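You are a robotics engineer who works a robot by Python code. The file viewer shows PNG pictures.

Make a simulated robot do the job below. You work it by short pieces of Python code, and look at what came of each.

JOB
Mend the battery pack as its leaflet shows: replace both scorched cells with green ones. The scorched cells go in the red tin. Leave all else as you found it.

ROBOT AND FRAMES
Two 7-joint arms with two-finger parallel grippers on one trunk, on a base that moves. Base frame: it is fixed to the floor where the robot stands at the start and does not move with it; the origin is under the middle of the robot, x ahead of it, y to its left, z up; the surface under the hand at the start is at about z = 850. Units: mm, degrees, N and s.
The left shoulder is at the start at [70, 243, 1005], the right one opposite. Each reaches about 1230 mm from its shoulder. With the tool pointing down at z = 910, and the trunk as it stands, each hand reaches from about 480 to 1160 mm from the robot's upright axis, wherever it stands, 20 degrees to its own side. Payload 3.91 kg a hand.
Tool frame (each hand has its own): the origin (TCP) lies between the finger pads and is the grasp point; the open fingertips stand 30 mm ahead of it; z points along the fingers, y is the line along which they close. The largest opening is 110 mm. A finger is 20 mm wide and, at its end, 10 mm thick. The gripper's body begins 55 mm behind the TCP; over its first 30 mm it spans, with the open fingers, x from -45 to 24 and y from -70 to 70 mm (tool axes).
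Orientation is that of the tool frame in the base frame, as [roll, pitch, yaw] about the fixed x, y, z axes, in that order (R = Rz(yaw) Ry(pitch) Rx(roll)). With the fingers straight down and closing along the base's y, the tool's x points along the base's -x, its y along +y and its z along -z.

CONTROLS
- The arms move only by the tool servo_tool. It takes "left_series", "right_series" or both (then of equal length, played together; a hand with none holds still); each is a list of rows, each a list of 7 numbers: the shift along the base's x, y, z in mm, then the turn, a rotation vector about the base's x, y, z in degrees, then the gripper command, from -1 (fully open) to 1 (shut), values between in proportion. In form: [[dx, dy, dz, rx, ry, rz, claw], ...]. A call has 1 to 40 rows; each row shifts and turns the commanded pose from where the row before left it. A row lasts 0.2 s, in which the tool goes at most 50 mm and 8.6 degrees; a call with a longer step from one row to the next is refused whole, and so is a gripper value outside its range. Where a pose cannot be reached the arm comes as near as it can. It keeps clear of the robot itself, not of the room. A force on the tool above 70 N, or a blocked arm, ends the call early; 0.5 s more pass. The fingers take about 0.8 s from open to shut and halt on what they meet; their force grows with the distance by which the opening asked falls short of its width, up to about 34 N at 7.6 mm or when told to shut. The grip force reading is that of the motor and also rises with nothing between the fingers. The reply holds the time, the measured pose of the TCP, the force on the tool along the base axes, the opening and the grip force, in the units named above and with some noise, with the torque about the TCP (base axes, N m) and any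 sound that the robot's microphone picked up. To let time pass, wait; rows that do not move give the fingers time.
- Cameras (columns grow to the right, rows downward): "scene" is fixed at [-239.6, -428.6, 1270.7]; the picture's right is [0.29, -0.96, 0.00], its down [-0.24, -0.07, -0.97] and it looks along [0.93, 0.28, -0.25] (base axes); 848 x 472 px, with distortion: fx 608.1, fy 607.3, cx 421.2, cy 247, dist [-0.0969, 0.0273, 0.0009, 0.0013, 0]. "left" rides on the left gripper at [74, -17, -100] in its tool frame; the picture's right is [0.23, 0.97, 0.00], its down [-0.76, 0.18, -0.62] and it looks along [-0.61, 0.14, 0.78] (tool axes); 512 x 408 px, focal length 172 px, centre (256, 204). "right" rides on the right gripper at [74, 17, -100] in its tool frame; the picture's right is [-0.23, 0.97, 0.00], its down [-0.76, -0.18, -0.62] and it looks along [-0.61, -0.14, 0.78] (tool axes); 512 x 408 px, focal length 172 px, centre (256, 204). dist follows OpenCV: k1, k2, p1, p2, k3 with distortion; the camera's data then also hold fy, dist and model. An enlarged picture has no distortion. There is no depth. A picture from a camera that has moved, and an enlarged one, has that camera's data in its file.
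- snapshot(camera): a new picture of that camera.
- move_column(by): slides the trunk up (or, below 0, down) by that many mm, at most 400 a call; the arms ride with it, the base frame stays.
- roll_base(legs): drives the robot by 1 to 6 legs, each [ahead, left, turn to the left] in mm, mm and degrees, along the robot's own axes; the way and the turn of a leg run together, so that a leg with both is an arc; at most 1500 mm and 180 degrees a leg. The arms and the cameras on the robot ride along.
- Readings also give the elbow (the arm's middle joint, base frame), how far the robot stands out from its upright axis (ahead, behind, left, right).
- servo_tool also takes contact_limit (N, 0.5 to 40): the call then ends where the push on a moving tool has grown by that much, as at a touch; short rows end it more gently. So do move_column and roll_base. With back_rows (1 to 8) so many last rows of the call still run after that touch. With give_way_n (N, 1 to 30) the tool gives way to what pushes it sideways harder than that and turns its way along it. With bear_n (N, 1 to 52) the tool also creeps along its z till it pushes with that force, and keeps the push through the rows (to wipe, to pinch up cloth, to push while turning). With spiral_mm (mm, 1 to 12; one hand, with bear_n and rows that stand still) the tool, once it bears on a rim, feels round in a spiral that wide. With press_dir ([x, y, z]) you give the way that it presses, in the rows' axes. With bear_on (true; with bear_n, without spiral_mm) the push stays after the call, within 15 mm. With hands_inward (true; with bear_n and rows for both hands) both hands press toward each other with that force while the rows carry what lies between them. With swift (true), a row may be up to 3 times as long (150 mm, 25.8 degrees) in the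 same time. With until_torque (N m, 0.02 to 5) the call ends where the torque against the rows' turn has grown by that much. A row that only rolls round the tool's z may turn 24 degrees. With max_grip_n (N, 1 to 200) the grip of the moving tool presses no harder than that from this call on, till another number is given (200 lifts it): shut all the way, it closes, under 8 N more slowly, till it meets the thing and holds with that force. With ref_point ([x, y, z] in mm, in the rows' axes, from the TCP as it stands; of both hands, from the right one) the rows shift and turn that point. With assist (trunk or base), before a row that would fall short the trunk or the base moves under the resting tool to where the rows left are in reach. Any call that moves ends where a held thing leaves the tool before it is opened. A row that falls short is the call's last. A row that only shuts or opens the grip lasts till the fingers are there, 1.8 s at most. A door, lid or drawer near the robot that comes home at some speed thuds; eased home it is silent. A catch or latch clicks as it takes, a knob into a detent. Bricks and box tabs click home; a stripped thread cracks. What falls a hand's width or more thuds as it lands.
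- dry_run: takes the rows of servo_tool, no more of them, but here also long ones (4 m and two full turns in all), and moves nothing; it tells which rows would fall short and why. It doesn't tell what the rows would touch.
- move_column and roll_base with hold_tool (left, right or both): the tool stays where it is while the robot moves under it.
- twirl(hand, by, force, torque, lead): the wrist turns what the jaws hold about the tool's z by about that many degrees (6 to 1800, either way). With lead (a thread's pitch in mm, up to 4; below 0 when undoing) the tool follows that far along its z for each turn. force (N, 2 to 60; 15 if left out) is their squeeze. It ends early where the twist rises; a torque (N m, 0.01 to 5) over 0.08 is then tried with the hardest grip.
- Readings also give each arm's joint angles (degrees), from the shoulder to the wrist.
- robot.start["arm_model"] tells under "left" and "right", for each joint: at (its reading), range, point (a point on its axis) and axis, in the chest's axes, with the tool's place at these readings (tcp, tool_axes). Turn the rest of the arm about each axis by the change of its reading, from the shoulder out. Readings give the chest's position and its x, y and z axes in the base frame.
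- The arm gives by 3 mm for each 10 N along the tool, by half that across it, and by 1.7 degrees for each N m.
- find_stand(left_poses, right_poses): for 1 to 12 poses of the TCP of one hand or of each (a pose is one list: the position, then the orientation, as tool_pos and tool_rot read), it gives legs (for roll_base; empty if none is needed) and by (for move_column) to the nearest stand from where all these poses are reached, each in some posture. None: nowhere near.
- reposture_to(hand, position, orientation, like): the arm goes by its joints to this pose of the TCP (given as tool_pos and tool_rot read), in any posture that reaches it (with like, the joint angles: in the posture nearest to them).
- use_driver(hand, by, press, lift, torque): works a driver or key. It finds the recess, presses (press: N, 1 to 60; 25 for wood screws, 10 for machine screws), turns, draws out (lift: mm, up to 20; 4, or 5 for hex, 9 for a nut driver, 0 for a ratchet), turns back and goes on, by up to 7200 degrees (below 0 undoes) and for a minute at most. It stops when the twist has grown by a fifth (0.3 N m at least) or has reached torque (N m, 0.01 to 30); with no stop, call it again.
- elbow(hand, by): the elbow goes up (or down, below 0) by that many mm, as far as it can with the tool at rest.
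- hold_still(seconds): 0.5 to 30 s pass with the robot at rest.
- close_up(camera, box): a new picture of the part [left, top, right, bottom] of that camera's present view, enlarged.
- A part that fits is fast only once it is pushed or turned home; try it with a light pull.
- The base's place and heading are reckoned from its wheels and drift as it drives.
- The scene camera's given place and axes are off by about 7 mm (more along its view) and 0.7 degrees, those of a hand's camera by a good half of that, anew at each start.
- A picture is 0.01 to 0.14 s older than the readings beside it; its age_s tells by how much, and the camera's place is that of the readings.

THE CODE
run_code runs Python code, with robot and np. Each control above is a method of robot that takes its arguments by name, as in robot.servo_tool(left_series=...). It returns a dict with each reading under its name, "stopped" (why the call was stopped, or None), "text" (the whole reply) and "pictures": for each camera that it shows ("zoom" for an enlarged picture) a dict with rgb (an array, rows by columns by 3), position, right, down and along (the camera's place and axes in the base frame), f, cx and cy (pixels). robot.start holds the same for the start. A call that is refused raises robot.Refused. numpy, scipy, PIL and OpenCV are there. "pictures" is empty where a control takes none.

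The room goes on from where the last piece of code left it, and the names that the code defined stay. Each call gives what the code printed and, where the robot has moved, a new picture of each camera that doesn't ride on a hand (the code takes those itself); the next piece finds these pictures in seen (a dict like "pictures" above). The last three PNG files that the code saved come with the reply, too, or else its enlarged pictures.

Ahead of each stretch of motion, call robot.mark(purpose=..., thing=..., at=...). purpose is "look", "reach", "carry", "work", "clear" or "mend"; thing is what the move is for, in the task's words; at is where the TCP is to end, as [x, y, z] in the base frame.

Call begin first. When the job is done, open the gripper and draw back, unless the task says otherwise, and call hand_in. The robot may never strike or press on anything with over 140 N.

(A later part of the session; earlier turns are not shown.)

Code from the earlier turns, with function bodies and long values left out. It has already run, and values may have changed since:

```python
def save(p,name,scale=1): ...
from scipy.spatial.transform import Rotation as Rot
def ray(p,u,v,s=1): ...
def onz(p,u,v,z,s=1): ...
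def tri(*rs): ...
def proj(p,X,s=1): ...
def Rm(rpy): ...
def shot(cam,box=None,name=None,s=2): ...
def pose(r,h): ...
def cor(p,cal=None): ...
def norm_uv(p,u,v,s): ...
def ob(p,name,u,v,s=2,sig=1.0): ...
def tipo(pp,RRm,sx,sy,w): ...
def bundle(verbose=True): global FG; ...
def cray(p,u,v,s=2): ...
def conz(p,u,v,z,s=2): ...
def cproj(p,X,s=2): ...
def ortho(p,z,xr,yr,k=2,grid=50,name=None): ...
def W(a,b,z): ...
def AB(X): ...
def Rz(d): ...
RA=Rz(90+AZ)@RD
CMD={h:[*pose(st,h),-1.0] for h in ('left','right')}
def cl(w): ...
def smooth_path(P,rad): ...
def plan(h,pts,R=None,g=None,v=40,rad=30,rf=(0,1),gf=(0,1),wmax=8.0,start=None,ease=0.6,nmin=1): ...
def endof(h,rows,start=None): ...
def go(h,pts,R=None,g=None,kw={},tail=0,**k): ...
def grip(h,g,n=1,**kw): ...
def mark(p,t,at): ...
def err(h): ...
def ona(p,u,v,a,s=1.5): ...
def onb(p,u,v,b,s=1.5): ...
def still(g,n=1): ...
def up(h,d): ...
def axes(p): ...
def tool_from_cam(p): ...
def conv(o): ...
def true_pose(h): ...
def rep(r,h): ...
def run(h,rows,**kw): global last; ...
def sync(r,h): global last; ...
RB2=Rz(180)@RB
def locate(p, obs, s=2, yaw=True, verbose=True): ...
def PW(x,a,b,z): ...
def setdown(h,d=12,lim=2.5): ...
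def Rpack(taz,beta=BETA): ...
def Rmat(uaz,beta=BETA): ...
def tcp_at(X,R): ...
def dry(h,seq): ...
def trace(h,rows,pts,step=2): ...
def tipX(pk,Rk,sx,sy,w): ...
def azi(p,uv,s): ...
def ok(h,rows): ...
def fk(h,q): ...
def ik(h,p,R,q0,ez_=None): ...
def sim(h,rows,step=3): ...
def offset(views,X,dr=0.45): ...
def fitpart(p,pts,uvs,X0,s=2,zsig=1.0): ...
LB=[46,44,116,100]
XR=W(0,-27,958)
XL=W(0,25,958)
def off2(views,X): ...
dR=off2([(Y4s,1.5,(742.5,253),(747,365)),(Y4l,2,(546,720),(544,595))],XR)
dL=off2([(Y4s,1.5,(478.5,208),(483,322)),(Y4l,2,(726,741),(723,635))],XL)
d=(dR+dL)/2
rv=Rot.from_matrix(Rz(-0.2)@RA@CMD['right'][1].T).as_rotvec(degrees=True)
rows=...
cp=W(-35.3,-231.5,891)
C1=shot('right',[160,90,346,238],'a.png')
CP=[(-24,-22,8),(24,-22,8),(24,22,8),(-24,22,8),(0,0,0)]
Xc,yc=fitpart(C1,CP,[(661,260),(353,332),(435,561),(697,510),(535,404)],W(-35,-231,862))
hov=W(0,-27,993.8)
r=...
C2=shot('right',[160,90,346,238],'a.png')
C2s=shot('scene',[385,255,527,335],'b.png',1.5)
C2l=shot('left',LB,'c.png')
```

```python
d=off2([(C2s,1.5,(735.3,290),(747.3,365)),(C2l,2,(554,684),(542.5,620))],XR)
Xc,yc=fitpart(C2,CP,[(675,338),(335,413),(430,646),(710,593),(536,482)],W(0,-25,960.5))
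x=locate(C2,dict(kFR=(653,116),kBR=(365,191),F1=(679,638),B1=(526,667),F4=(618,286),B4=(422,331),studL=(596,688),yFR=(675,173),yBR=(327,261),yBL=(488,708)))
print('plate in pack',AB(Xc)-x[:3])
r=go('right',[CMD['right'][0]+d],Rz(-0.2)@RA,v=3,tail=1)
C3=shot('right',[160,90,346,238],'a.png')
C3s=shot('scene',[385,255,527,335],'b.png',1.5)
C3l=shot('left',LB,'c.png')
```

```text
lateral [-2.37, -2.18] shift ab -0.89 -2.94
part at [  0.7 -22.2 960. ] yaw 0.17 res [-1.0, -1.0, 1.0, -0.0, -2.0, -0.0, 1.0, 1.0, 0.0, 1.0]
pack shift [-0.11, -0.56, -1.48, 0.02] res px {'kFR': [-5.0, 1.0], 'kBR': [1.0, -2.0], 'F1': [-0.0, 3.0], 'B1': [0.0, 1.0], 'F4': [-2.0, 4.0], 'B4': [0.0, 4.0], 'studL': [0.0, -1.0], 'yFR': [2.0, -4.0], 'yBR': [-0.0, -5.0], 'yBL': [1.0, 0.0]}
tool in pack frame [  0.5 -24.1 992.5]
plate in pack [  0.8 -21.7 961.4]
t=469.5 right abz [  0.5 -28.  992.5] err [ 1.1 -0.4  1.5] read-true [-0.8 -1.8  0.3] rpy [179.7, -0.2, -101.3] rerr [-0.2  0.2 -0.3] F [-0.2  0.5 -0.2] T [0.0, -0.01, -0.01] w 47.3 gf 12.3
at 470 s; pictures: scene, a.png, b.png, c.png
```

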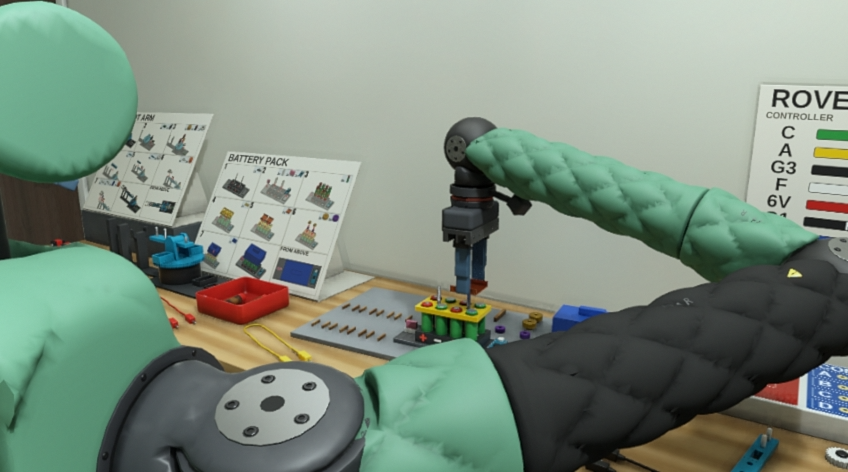

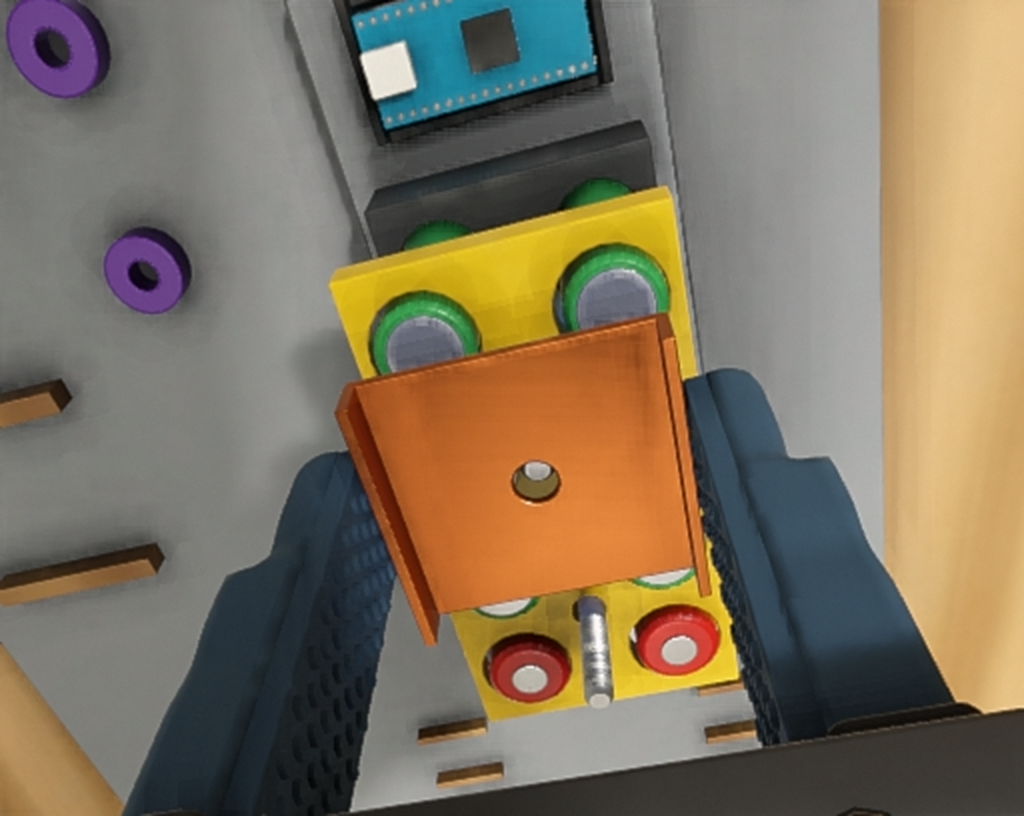

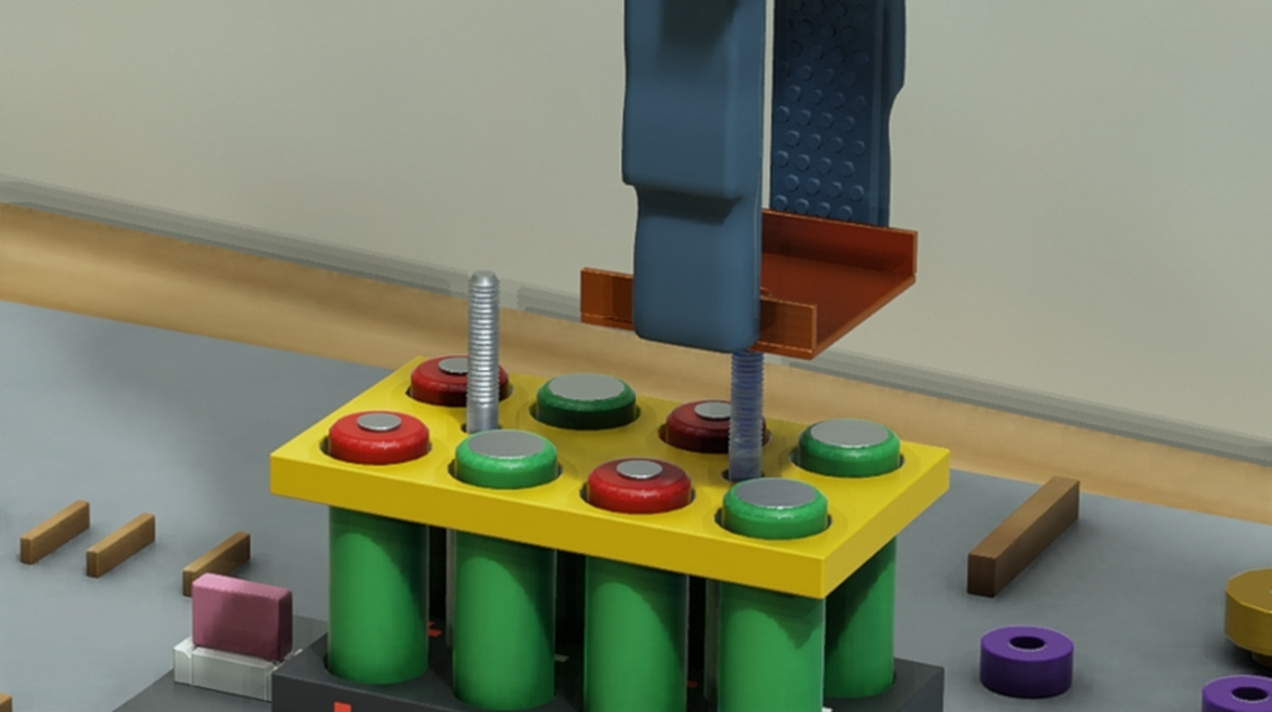

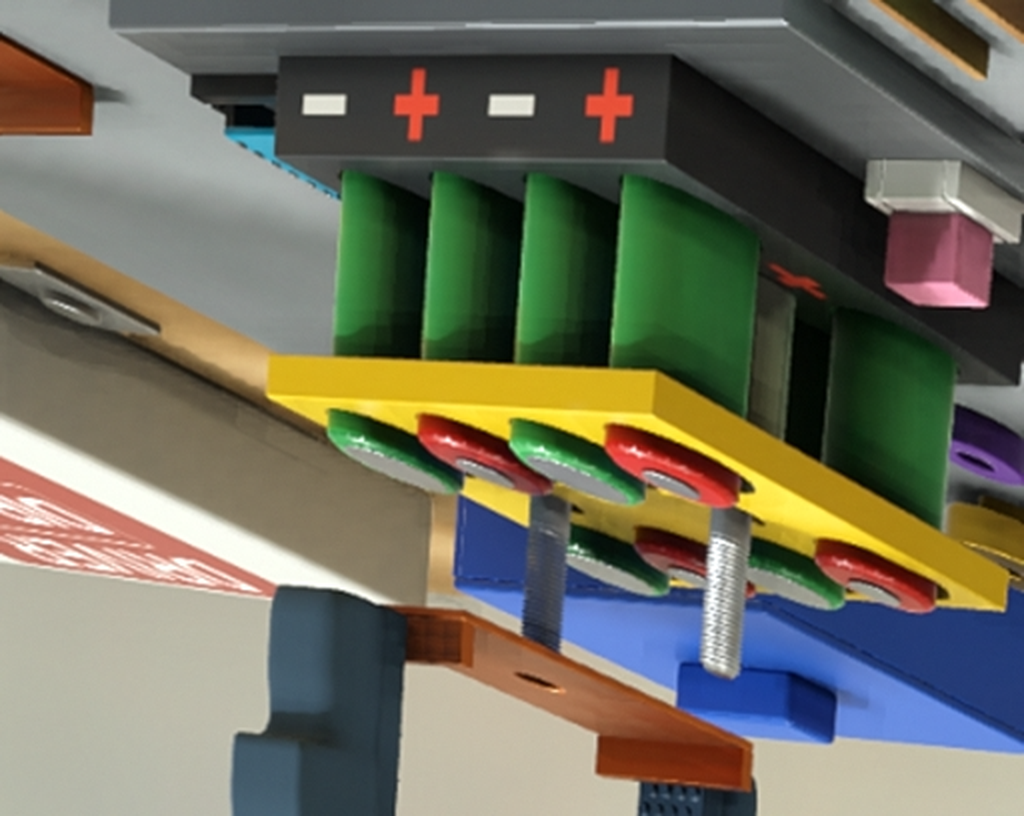

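```python
d=off2([(C3s,1.5,(752,292),(747.3,365)),(C3l,2,(539.5,682),(542,625))],XR)
def lower(d,total,fast=3.0,lim=5,h='right'):
    n=int((total-7-5)//fast)
    rows=[[*map(float,d),0,0,0,1.0]]+[[0,0,-1.4,0,0,0,1.0]]*5+[[0,0,-fast,0,0,0,1.0]]*n+[[0,0,-1.8,0,0,0,1.0]]*8
    return run(h,rows,contact_limit=lim)
r=lower(0.7*d,28.5)
C4=shot('right',[160,90,346,238],'a.png')
C4s=shot('scene',[385,255,527,335],'b.png',1.5)
```

```text
lateral [0.57, -0.17] shift ab -0.43 0.44
t=473.5 right abz [ -0.4 -27.4 964.3] err [-0.7  0.3  8.1] read-true [-0.3 -2.1  0.6] rpy [179.8, -0.2, -101.3] rerr [ 0.1 -0.1  0. ] F [ 0.3 -1.2  0.2] T [-0.05, -0.08, 0.04] w 47.4 gf 12.6
    ["stopped in row 18 (right hand): the force on the tool changed by as much as was asked; the commanded pose now lies on the row's line, as far along as the tool got"]
at 474 s; pictures: scene, a.png, b.png
```

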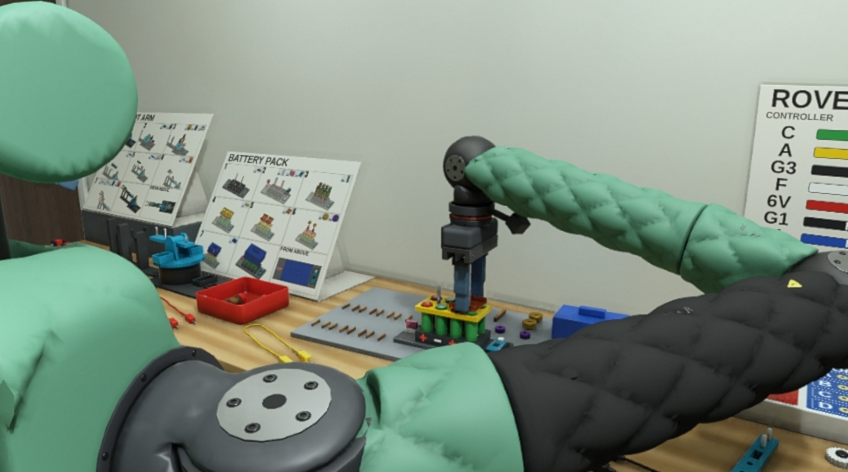

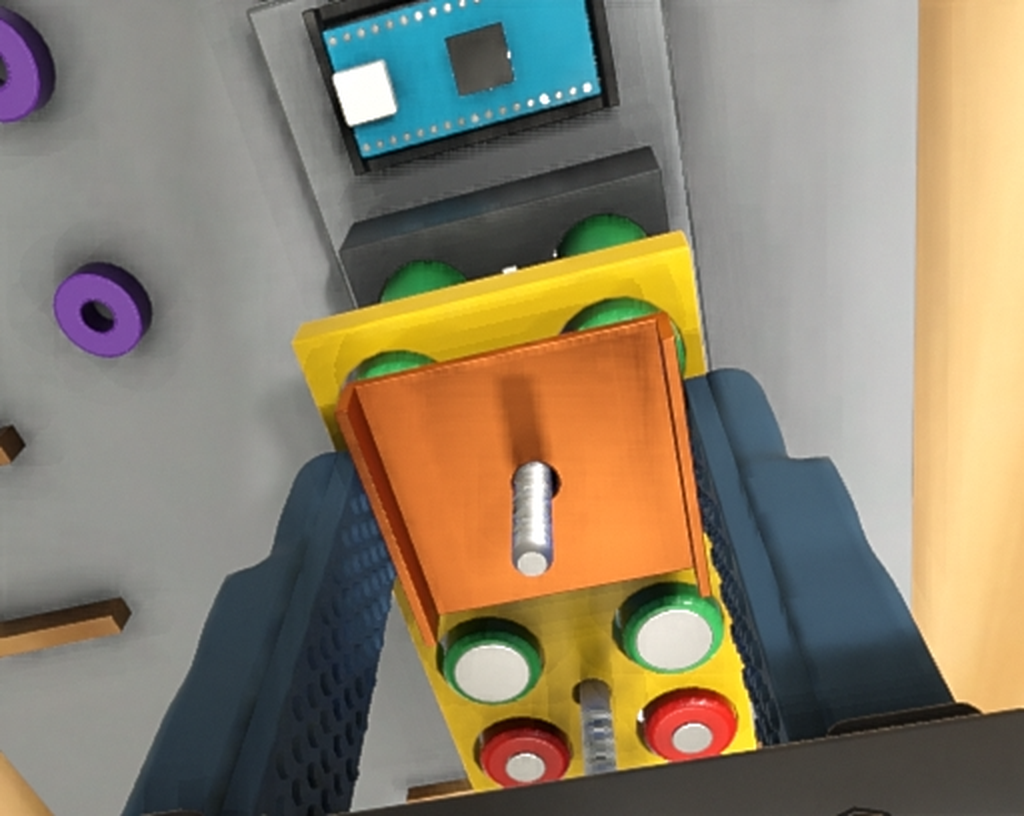

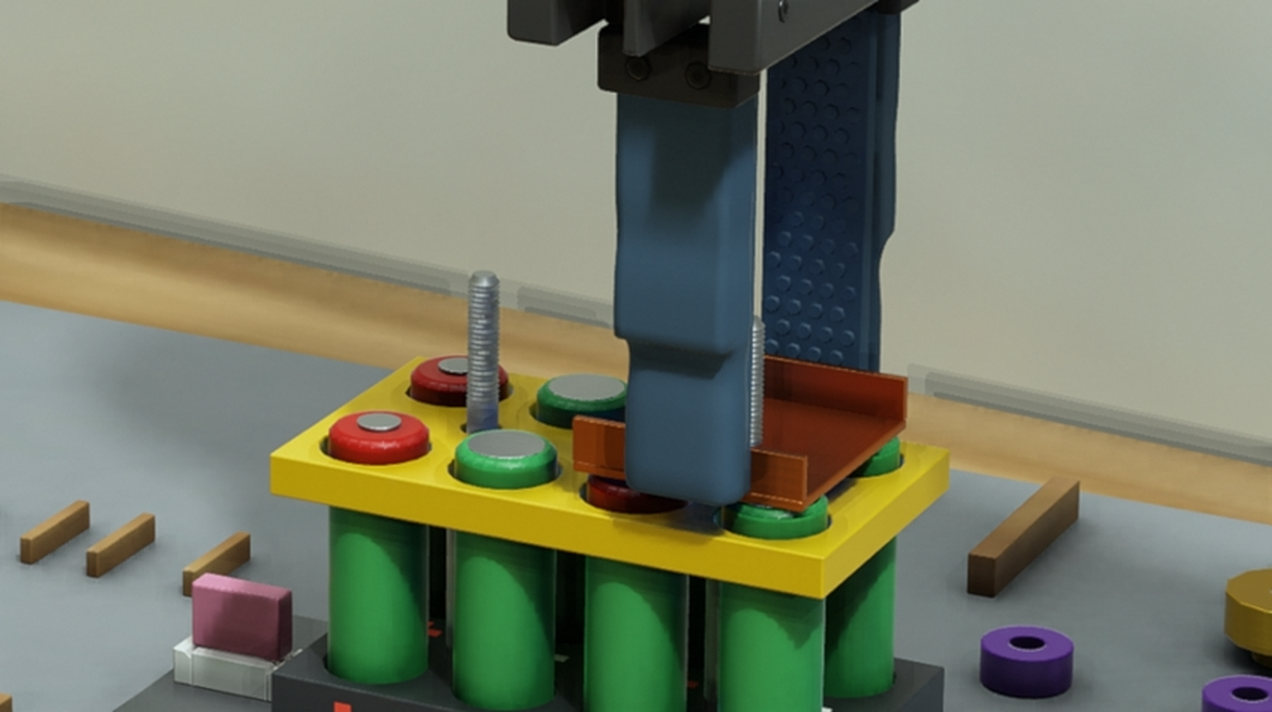

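```python
mark('clear','right copper plate',up('right',35))
grip('right',cl(60))
cp=W(-36.3,-174.5,891)
mark('reach','left copper plate',cp)
r=go('right',[up('right',48),cp+[0,0,105],cp+[0,0,20]],RA,cl(60),rad=[18,60])
C5=shot('right',[160,90,346,238],'a.png')
```

```text
t=474.3 right abz [ -1.3 -28.  964.3] err [-0.9 -0.5 -0. ] read-true [ 0.1 -1.   0.4] rpy [179.8, -0.2, -101.3] rerr [-0.1  0.1 -0. ] F [ 0.6 -0.3  0.6] T [-0.01, 0.01, -0.01] w 60.4 gf 0.1
t=477.7 right abz [ -35.3 -173.4  910. ] err [ 1.   1.1 -1. ] read-true [ 0.6 -3.   2.1] rpy [179.7, 0.3, -101.1] rerr [ 0.4  0.2 -0.4] F [ 0.4 -0.2 -0.2] T [0.0, -0.02, 0.02] w 60.4 gf 0.1
at 478 s; pictures: scene, a.png
```

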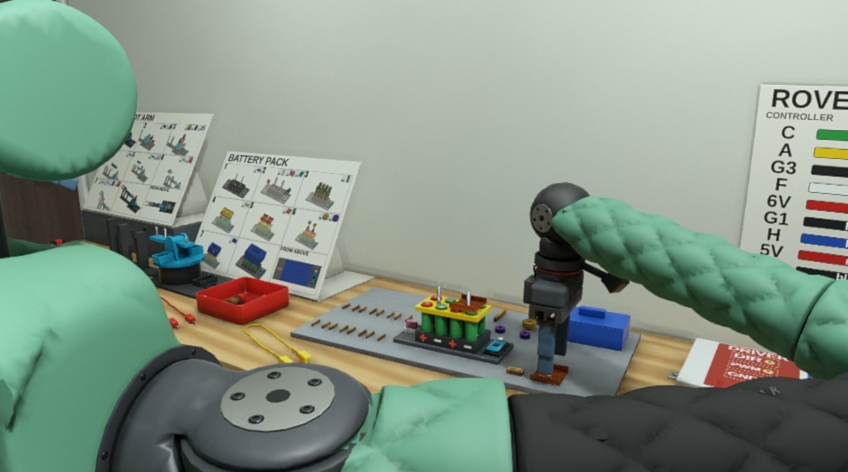

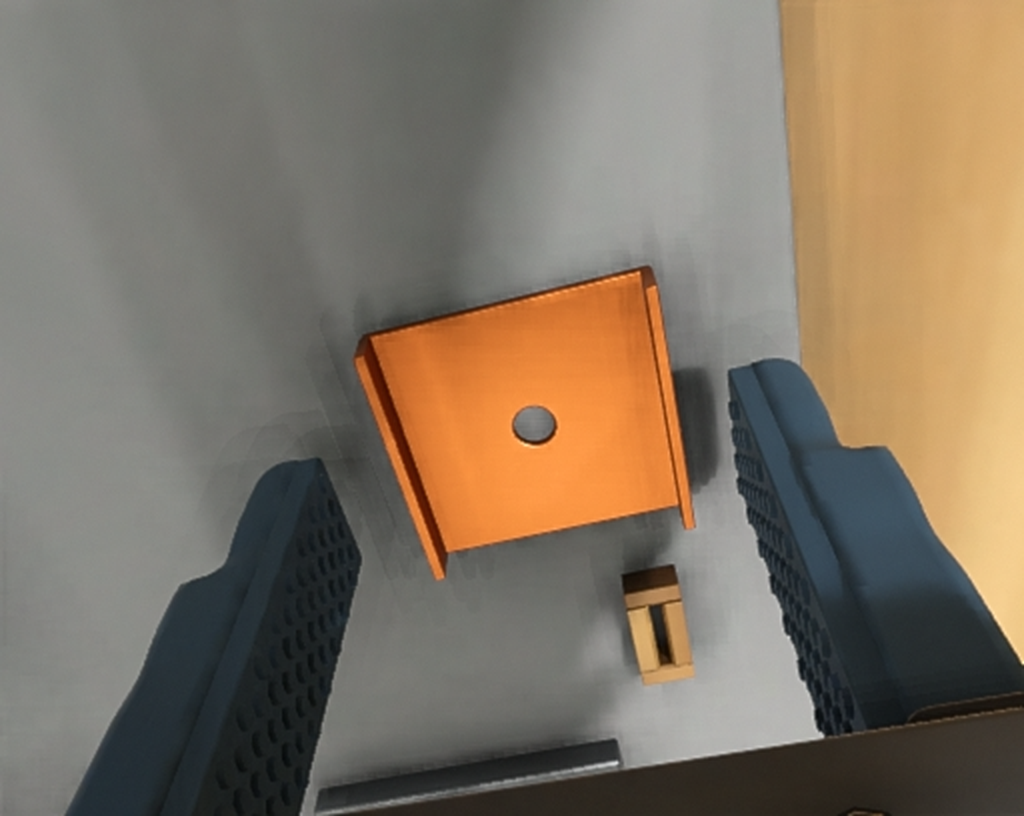

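```python
Xc,yc=fitpart(C5,CP,[(657,285),(354,357),(437,580),(695,527),(534,425)],W(-36,-172,861))
r=go('right',[Xc+[0,0,30.8]],Rz(yc)@RA,v=5,ease=0.3,kw=dict(contact_limit=4))
r=grip('right',1,max_grip_n=15)
mark('carry','left copper plate',W(0,25,966))
hov=W(-0.5,24.5,995)
if 46<r['right_width']<50:
    r=go('right',[up('right',130),hov+[0,0,22],hov],Rz(-0.1)@RA,rad=[50,18])
C6=shot('right',[160,90,346,238],'a.png')
C6s=shot('scene',[385,255,527,335],'b.png',1.5)
C6l=shot('left',LB,'c.png')
```

```text
part at [ -35.4 -171.3  860.3] yaw -0.09 res [1.0, -0.0, -1.0, 1.0, -1.0, -1.0, 0.0, -0.0, 1.0, 1.0]
t=479.1 right abz [ -37.1 -172.7  891.6] err [-1.7 -1.4  0.5] read-true [ 1.9 -1.4  0.9] rpy [180.0, 0.1, -100.3] rerr [-0.1  0.   0.5] F [-0.2 -0.4 -0.6] T [0.02, -0.02, 0.02] w 60.4 gf 0.1
t=480.3 right abz [ -37.2 -172.3  891. ] err [-0.1  0.4 -0.7] read-true [ 2.5 -1.7  1.4] rpy [-179.8, 0.1, -100.4] rerr [ 0.1 -0.2 -0.1] F [ 0.2 -0.1  0.3] T [-0.03, 0.03, -0.01] w 47.3 gf 13.4
t=484.0 right abz [  0.3  22.3 996.3] err [ 0.8 -2.2  1.3] read-true [ 0.6 -0.8  0.5] rpy [-180.0, -0.2, -101.0] rerr [-0.2  0.1 -0.1] F [-0.4  0.1 -1.1] T [-0.02, 0.0, 0.0] w 47.2 gf 12.8
at 484 s; pictures: scene, a.png, b.png, c.png
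```

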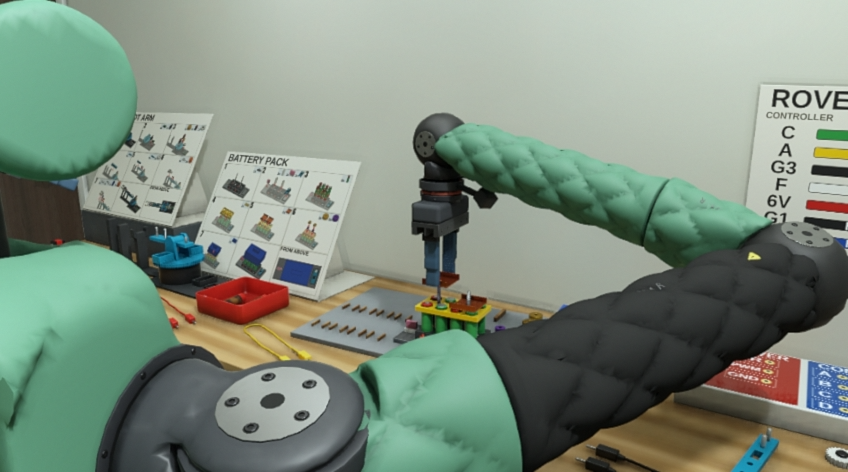

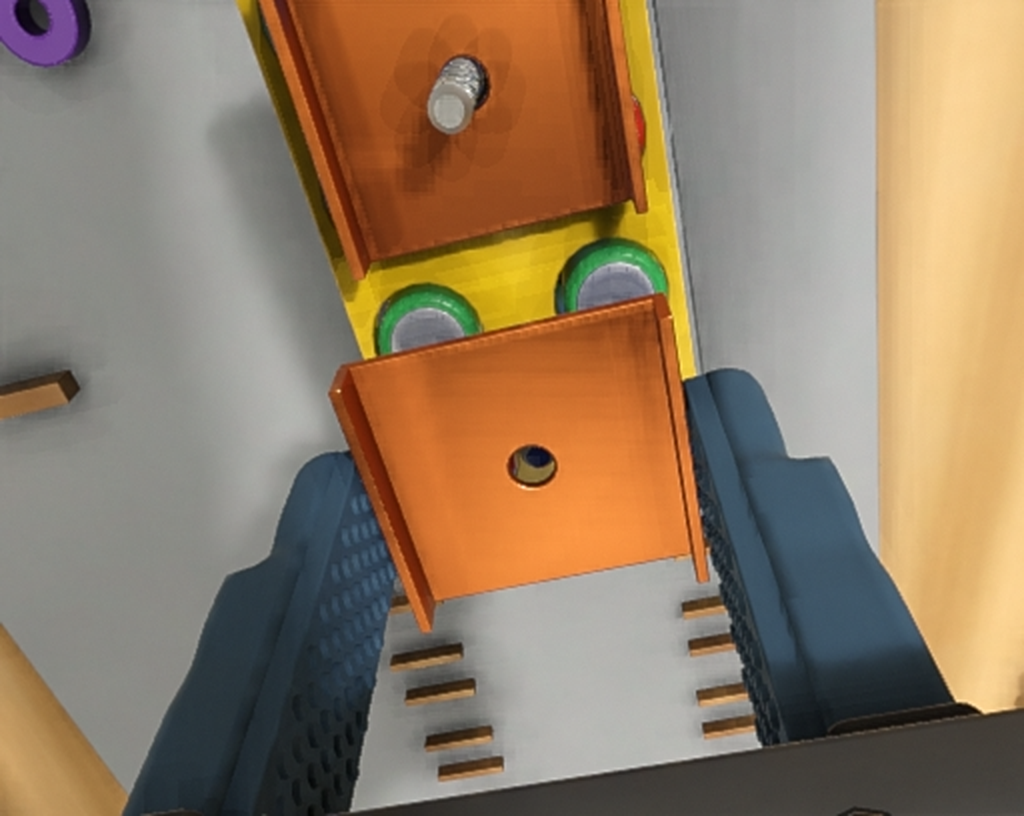

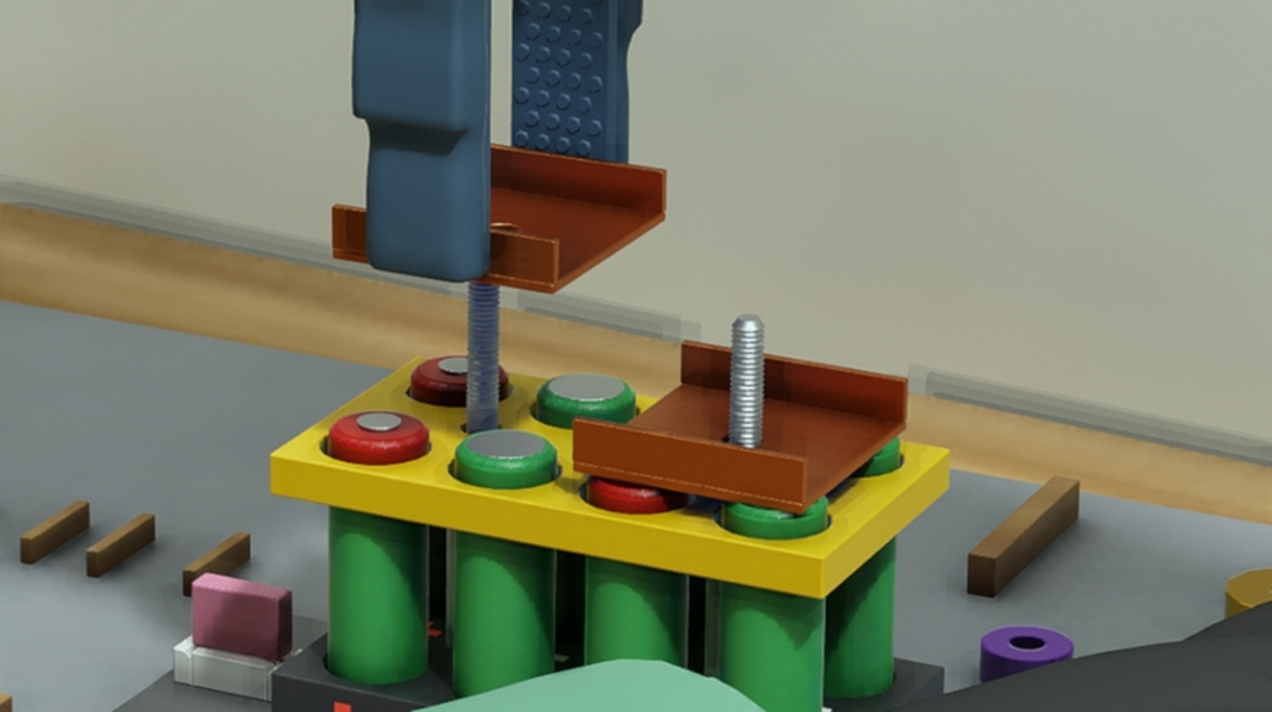

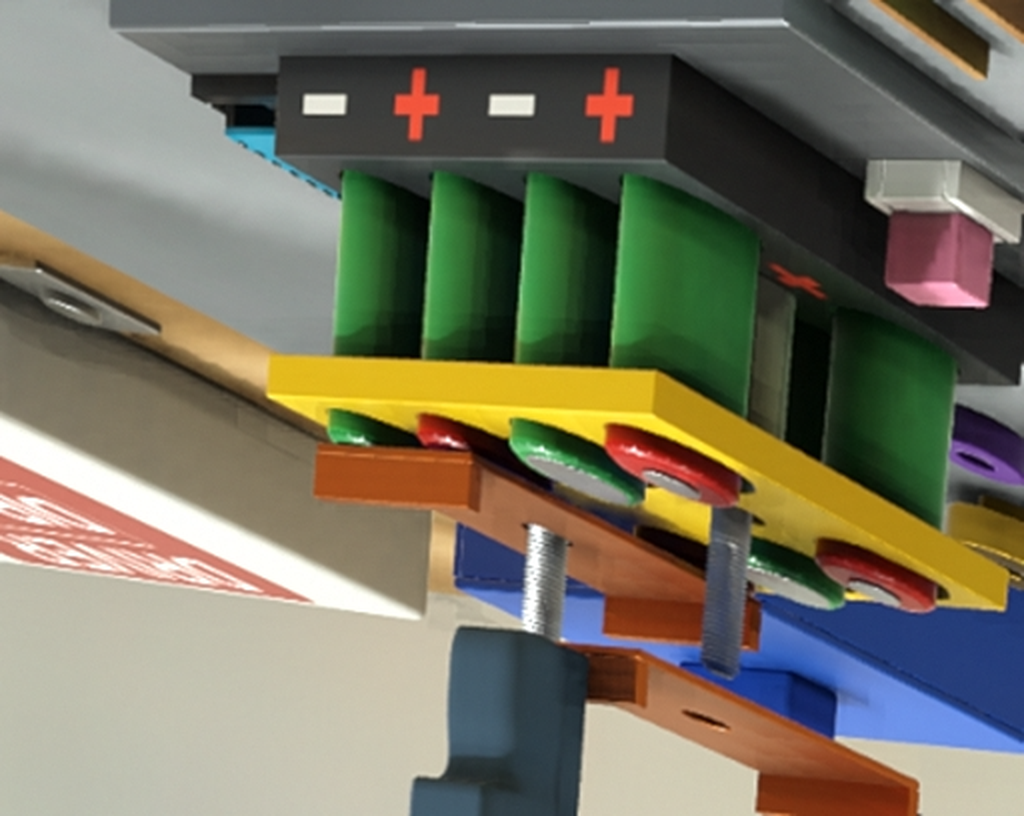

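```python
d=off2([(C6s,1.5,(502,229),(484,300)),(C6l,2,(705,720),(721,660))],XL)
r=go('right',[CMD['right'][0]+0.88*d+[0,0,-3]],v=3,tail=1)
C7=shot('right',[160,90,346,238],'a.png')
C7s=shot('scene',[385,255,527,335],'b.png',1.5)
C7l=shot('left',LB,'c.png')
```

```text
lateral [3.17, 1.62] shift ab -0.14 3.45
t=484.7 right abz [  1.4  27.  993.8] err [1.2 1.7 0.5] read-true [-0.2 -1.9 -1. ] rpy [-180.0, -0.2, -101.0] rerr [-0.1 -0.   0.1] F [-0.1 -0.  -0.5] T [-0.01, -0.02, -0.01] w 47.2 gf 13.1
at 485 s; pictures: scene, a.png, b.png, c.png
```

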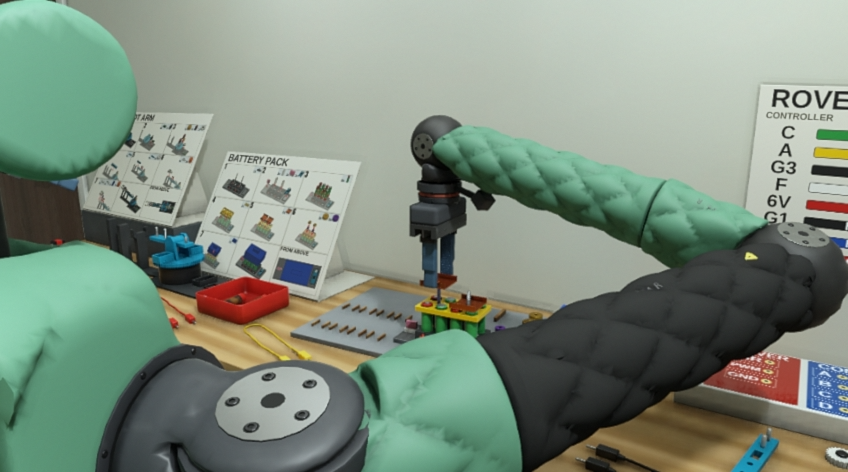

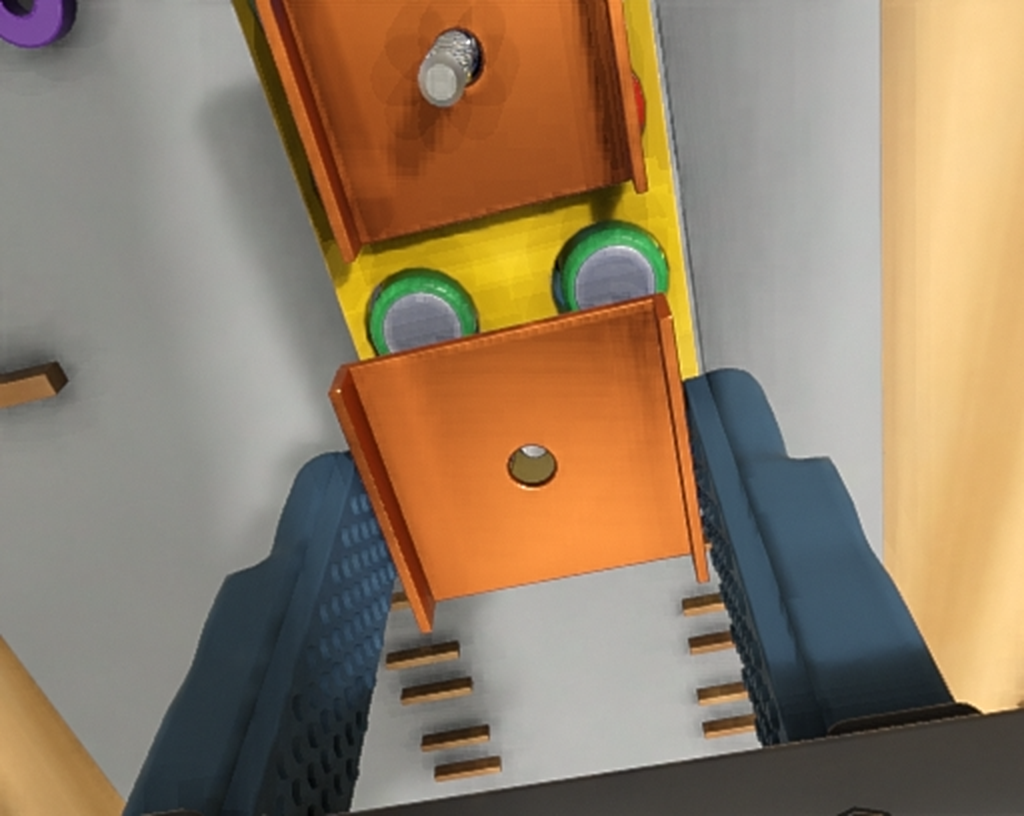

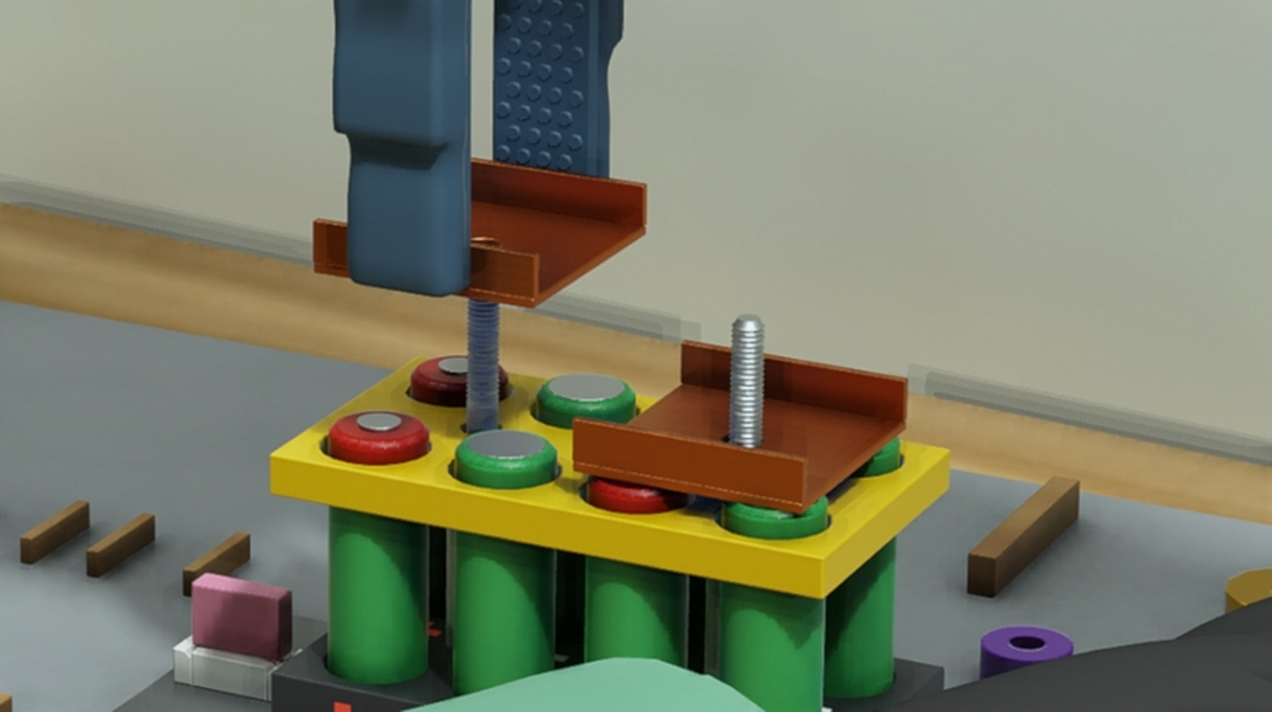

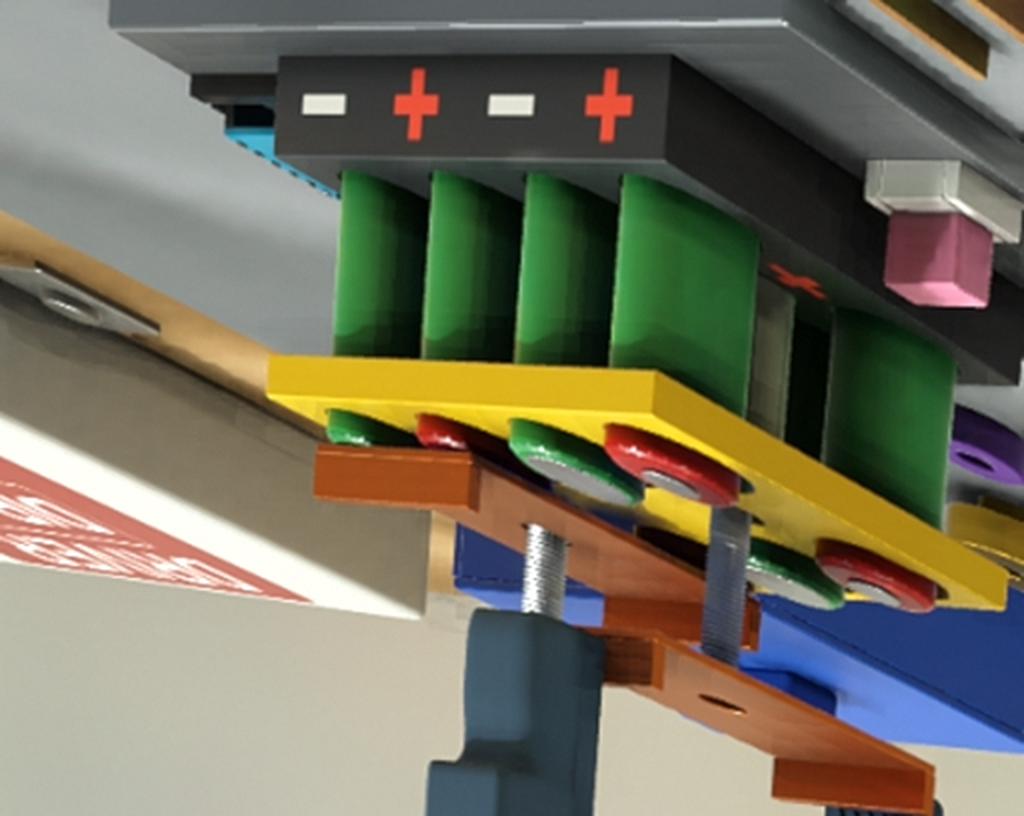

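```python
d=off2([(C7s,1.5,(482.8,243),(484,315)),(C7l,2,(722,704),(721,645))],XL)
r=lower(0.6*d,29)
C8=shot('right',[160,90,346,238],'a.png')
C8s=shot('scene',[385,255,527,335],'b.png',1.5)
```

```text
lateral [-0.3, -0.75] shift ab -0.53 -0.58
t=488.6 right abz [ -1.2  26.  965.4] err [-2.3 -0.7  8. ] read-true [ 0.8 -2.2  1.5] rpy [-180.0, -0.2, -101.0] rerr [ 0.1 -0.1  0. ] F [ 0.1  0.9 -0.1] T [0.01, -0.03, -0.01] w 47.2 gf 12.9
    ["stopped in row 17 (right hand): the force on the tool changed by as much as was asked; the commanded pose now lies on the row's line, as far along as the tool got"]
at 489 s; pictures: scene, a.png, b.png
```

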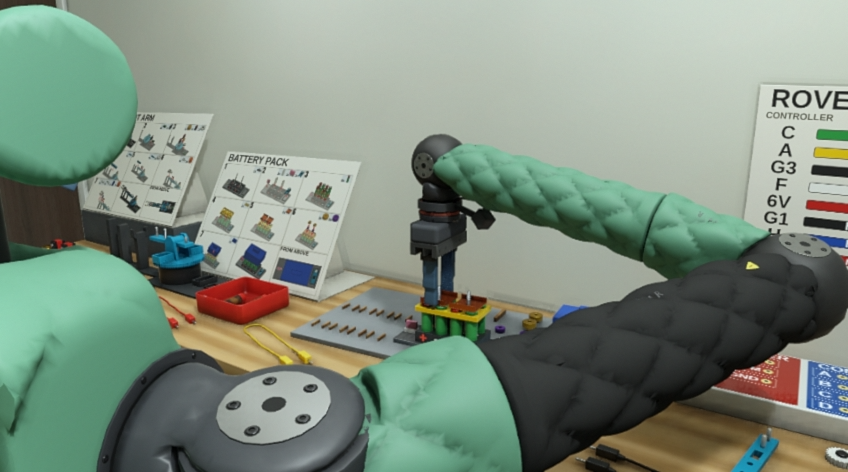

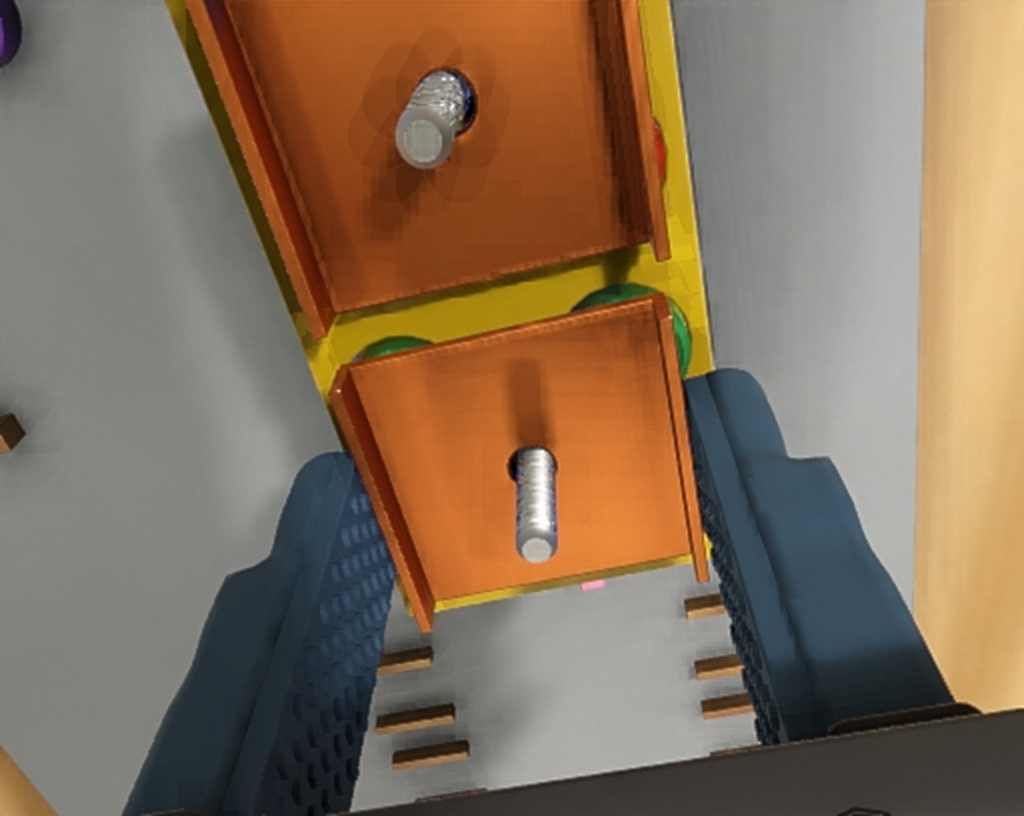

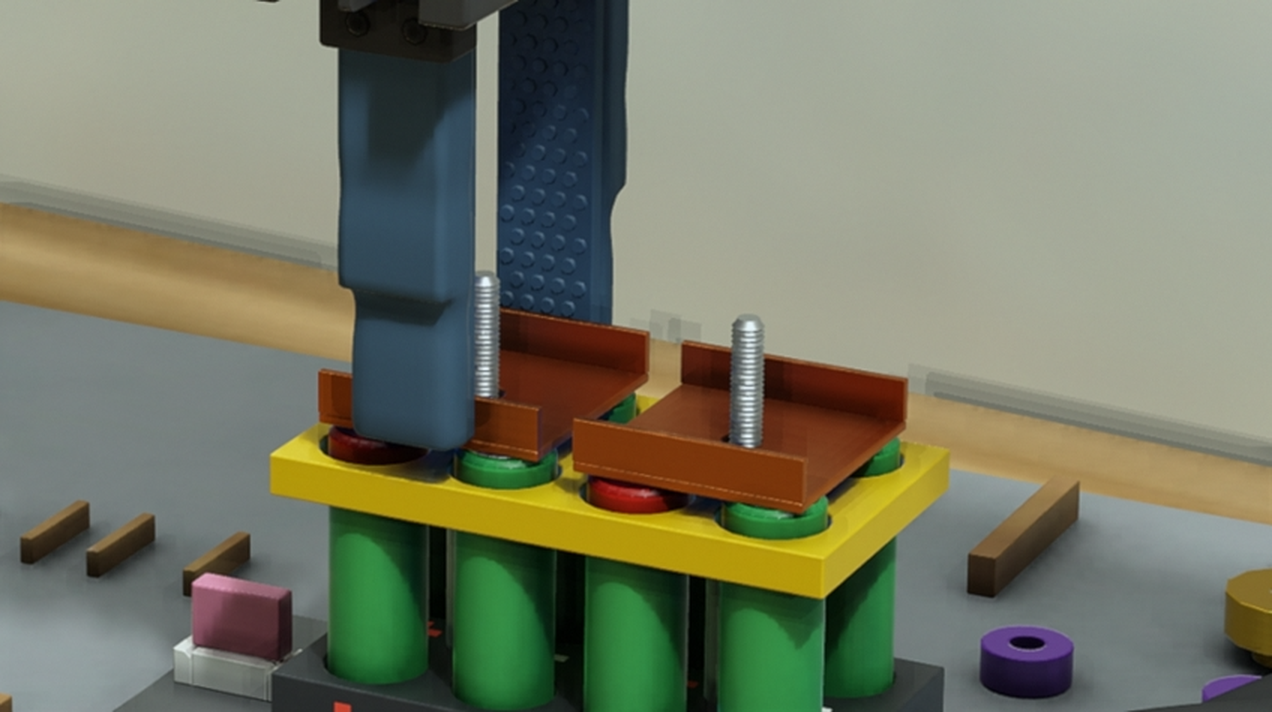

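```python
mark('clear','left copper plate',up('right',35))
grip('right',cl(60))
sp=W(89.3,-49.7,892)
mark('reach','left purple spacer',sp)
rows=plan('right',[up('right',48),sp+[0,0,110],sp+[0,0,18]],RB2,cl(30),rad=[18,45],rf=(0.2,0.8),gf=(0.3,0.7))
if ok('right',rows): r=run('right',rows)
U1=shot('right',[186,100,326,212],'a.png')
U1s=shot('scene',[440,275,582,355],'b.png',1.5)
```

```text
t=489.2 right abz [  0.7  26.3 964.2] err [ 1.9  0.3 -1.3] read-true [ 0.8 -1.7  0.5] rpy [-180.0, -0.2, -101.0] rerr [-0.1  0.1 -0. ] F [0.2 0.4 0.3] T [0.01, 0.02, -0.01] w 60.2 gf 0.2
25 every row is in reach
t=494.8 right abz [ 89.2 -49.9 911.5] err [-0.1 -0.2  1.5] read-true [-0.6 -2.2 -0.6] rpy [-179.8, 0.4, -10.8] rerr [0.2 0.3 0. ] F [0.4 0.9 1. ] T [0.02, 0.05, 0.01] w 30.2 gf 0.0
at 495 s; pictures: scene, a.png, b.png
```

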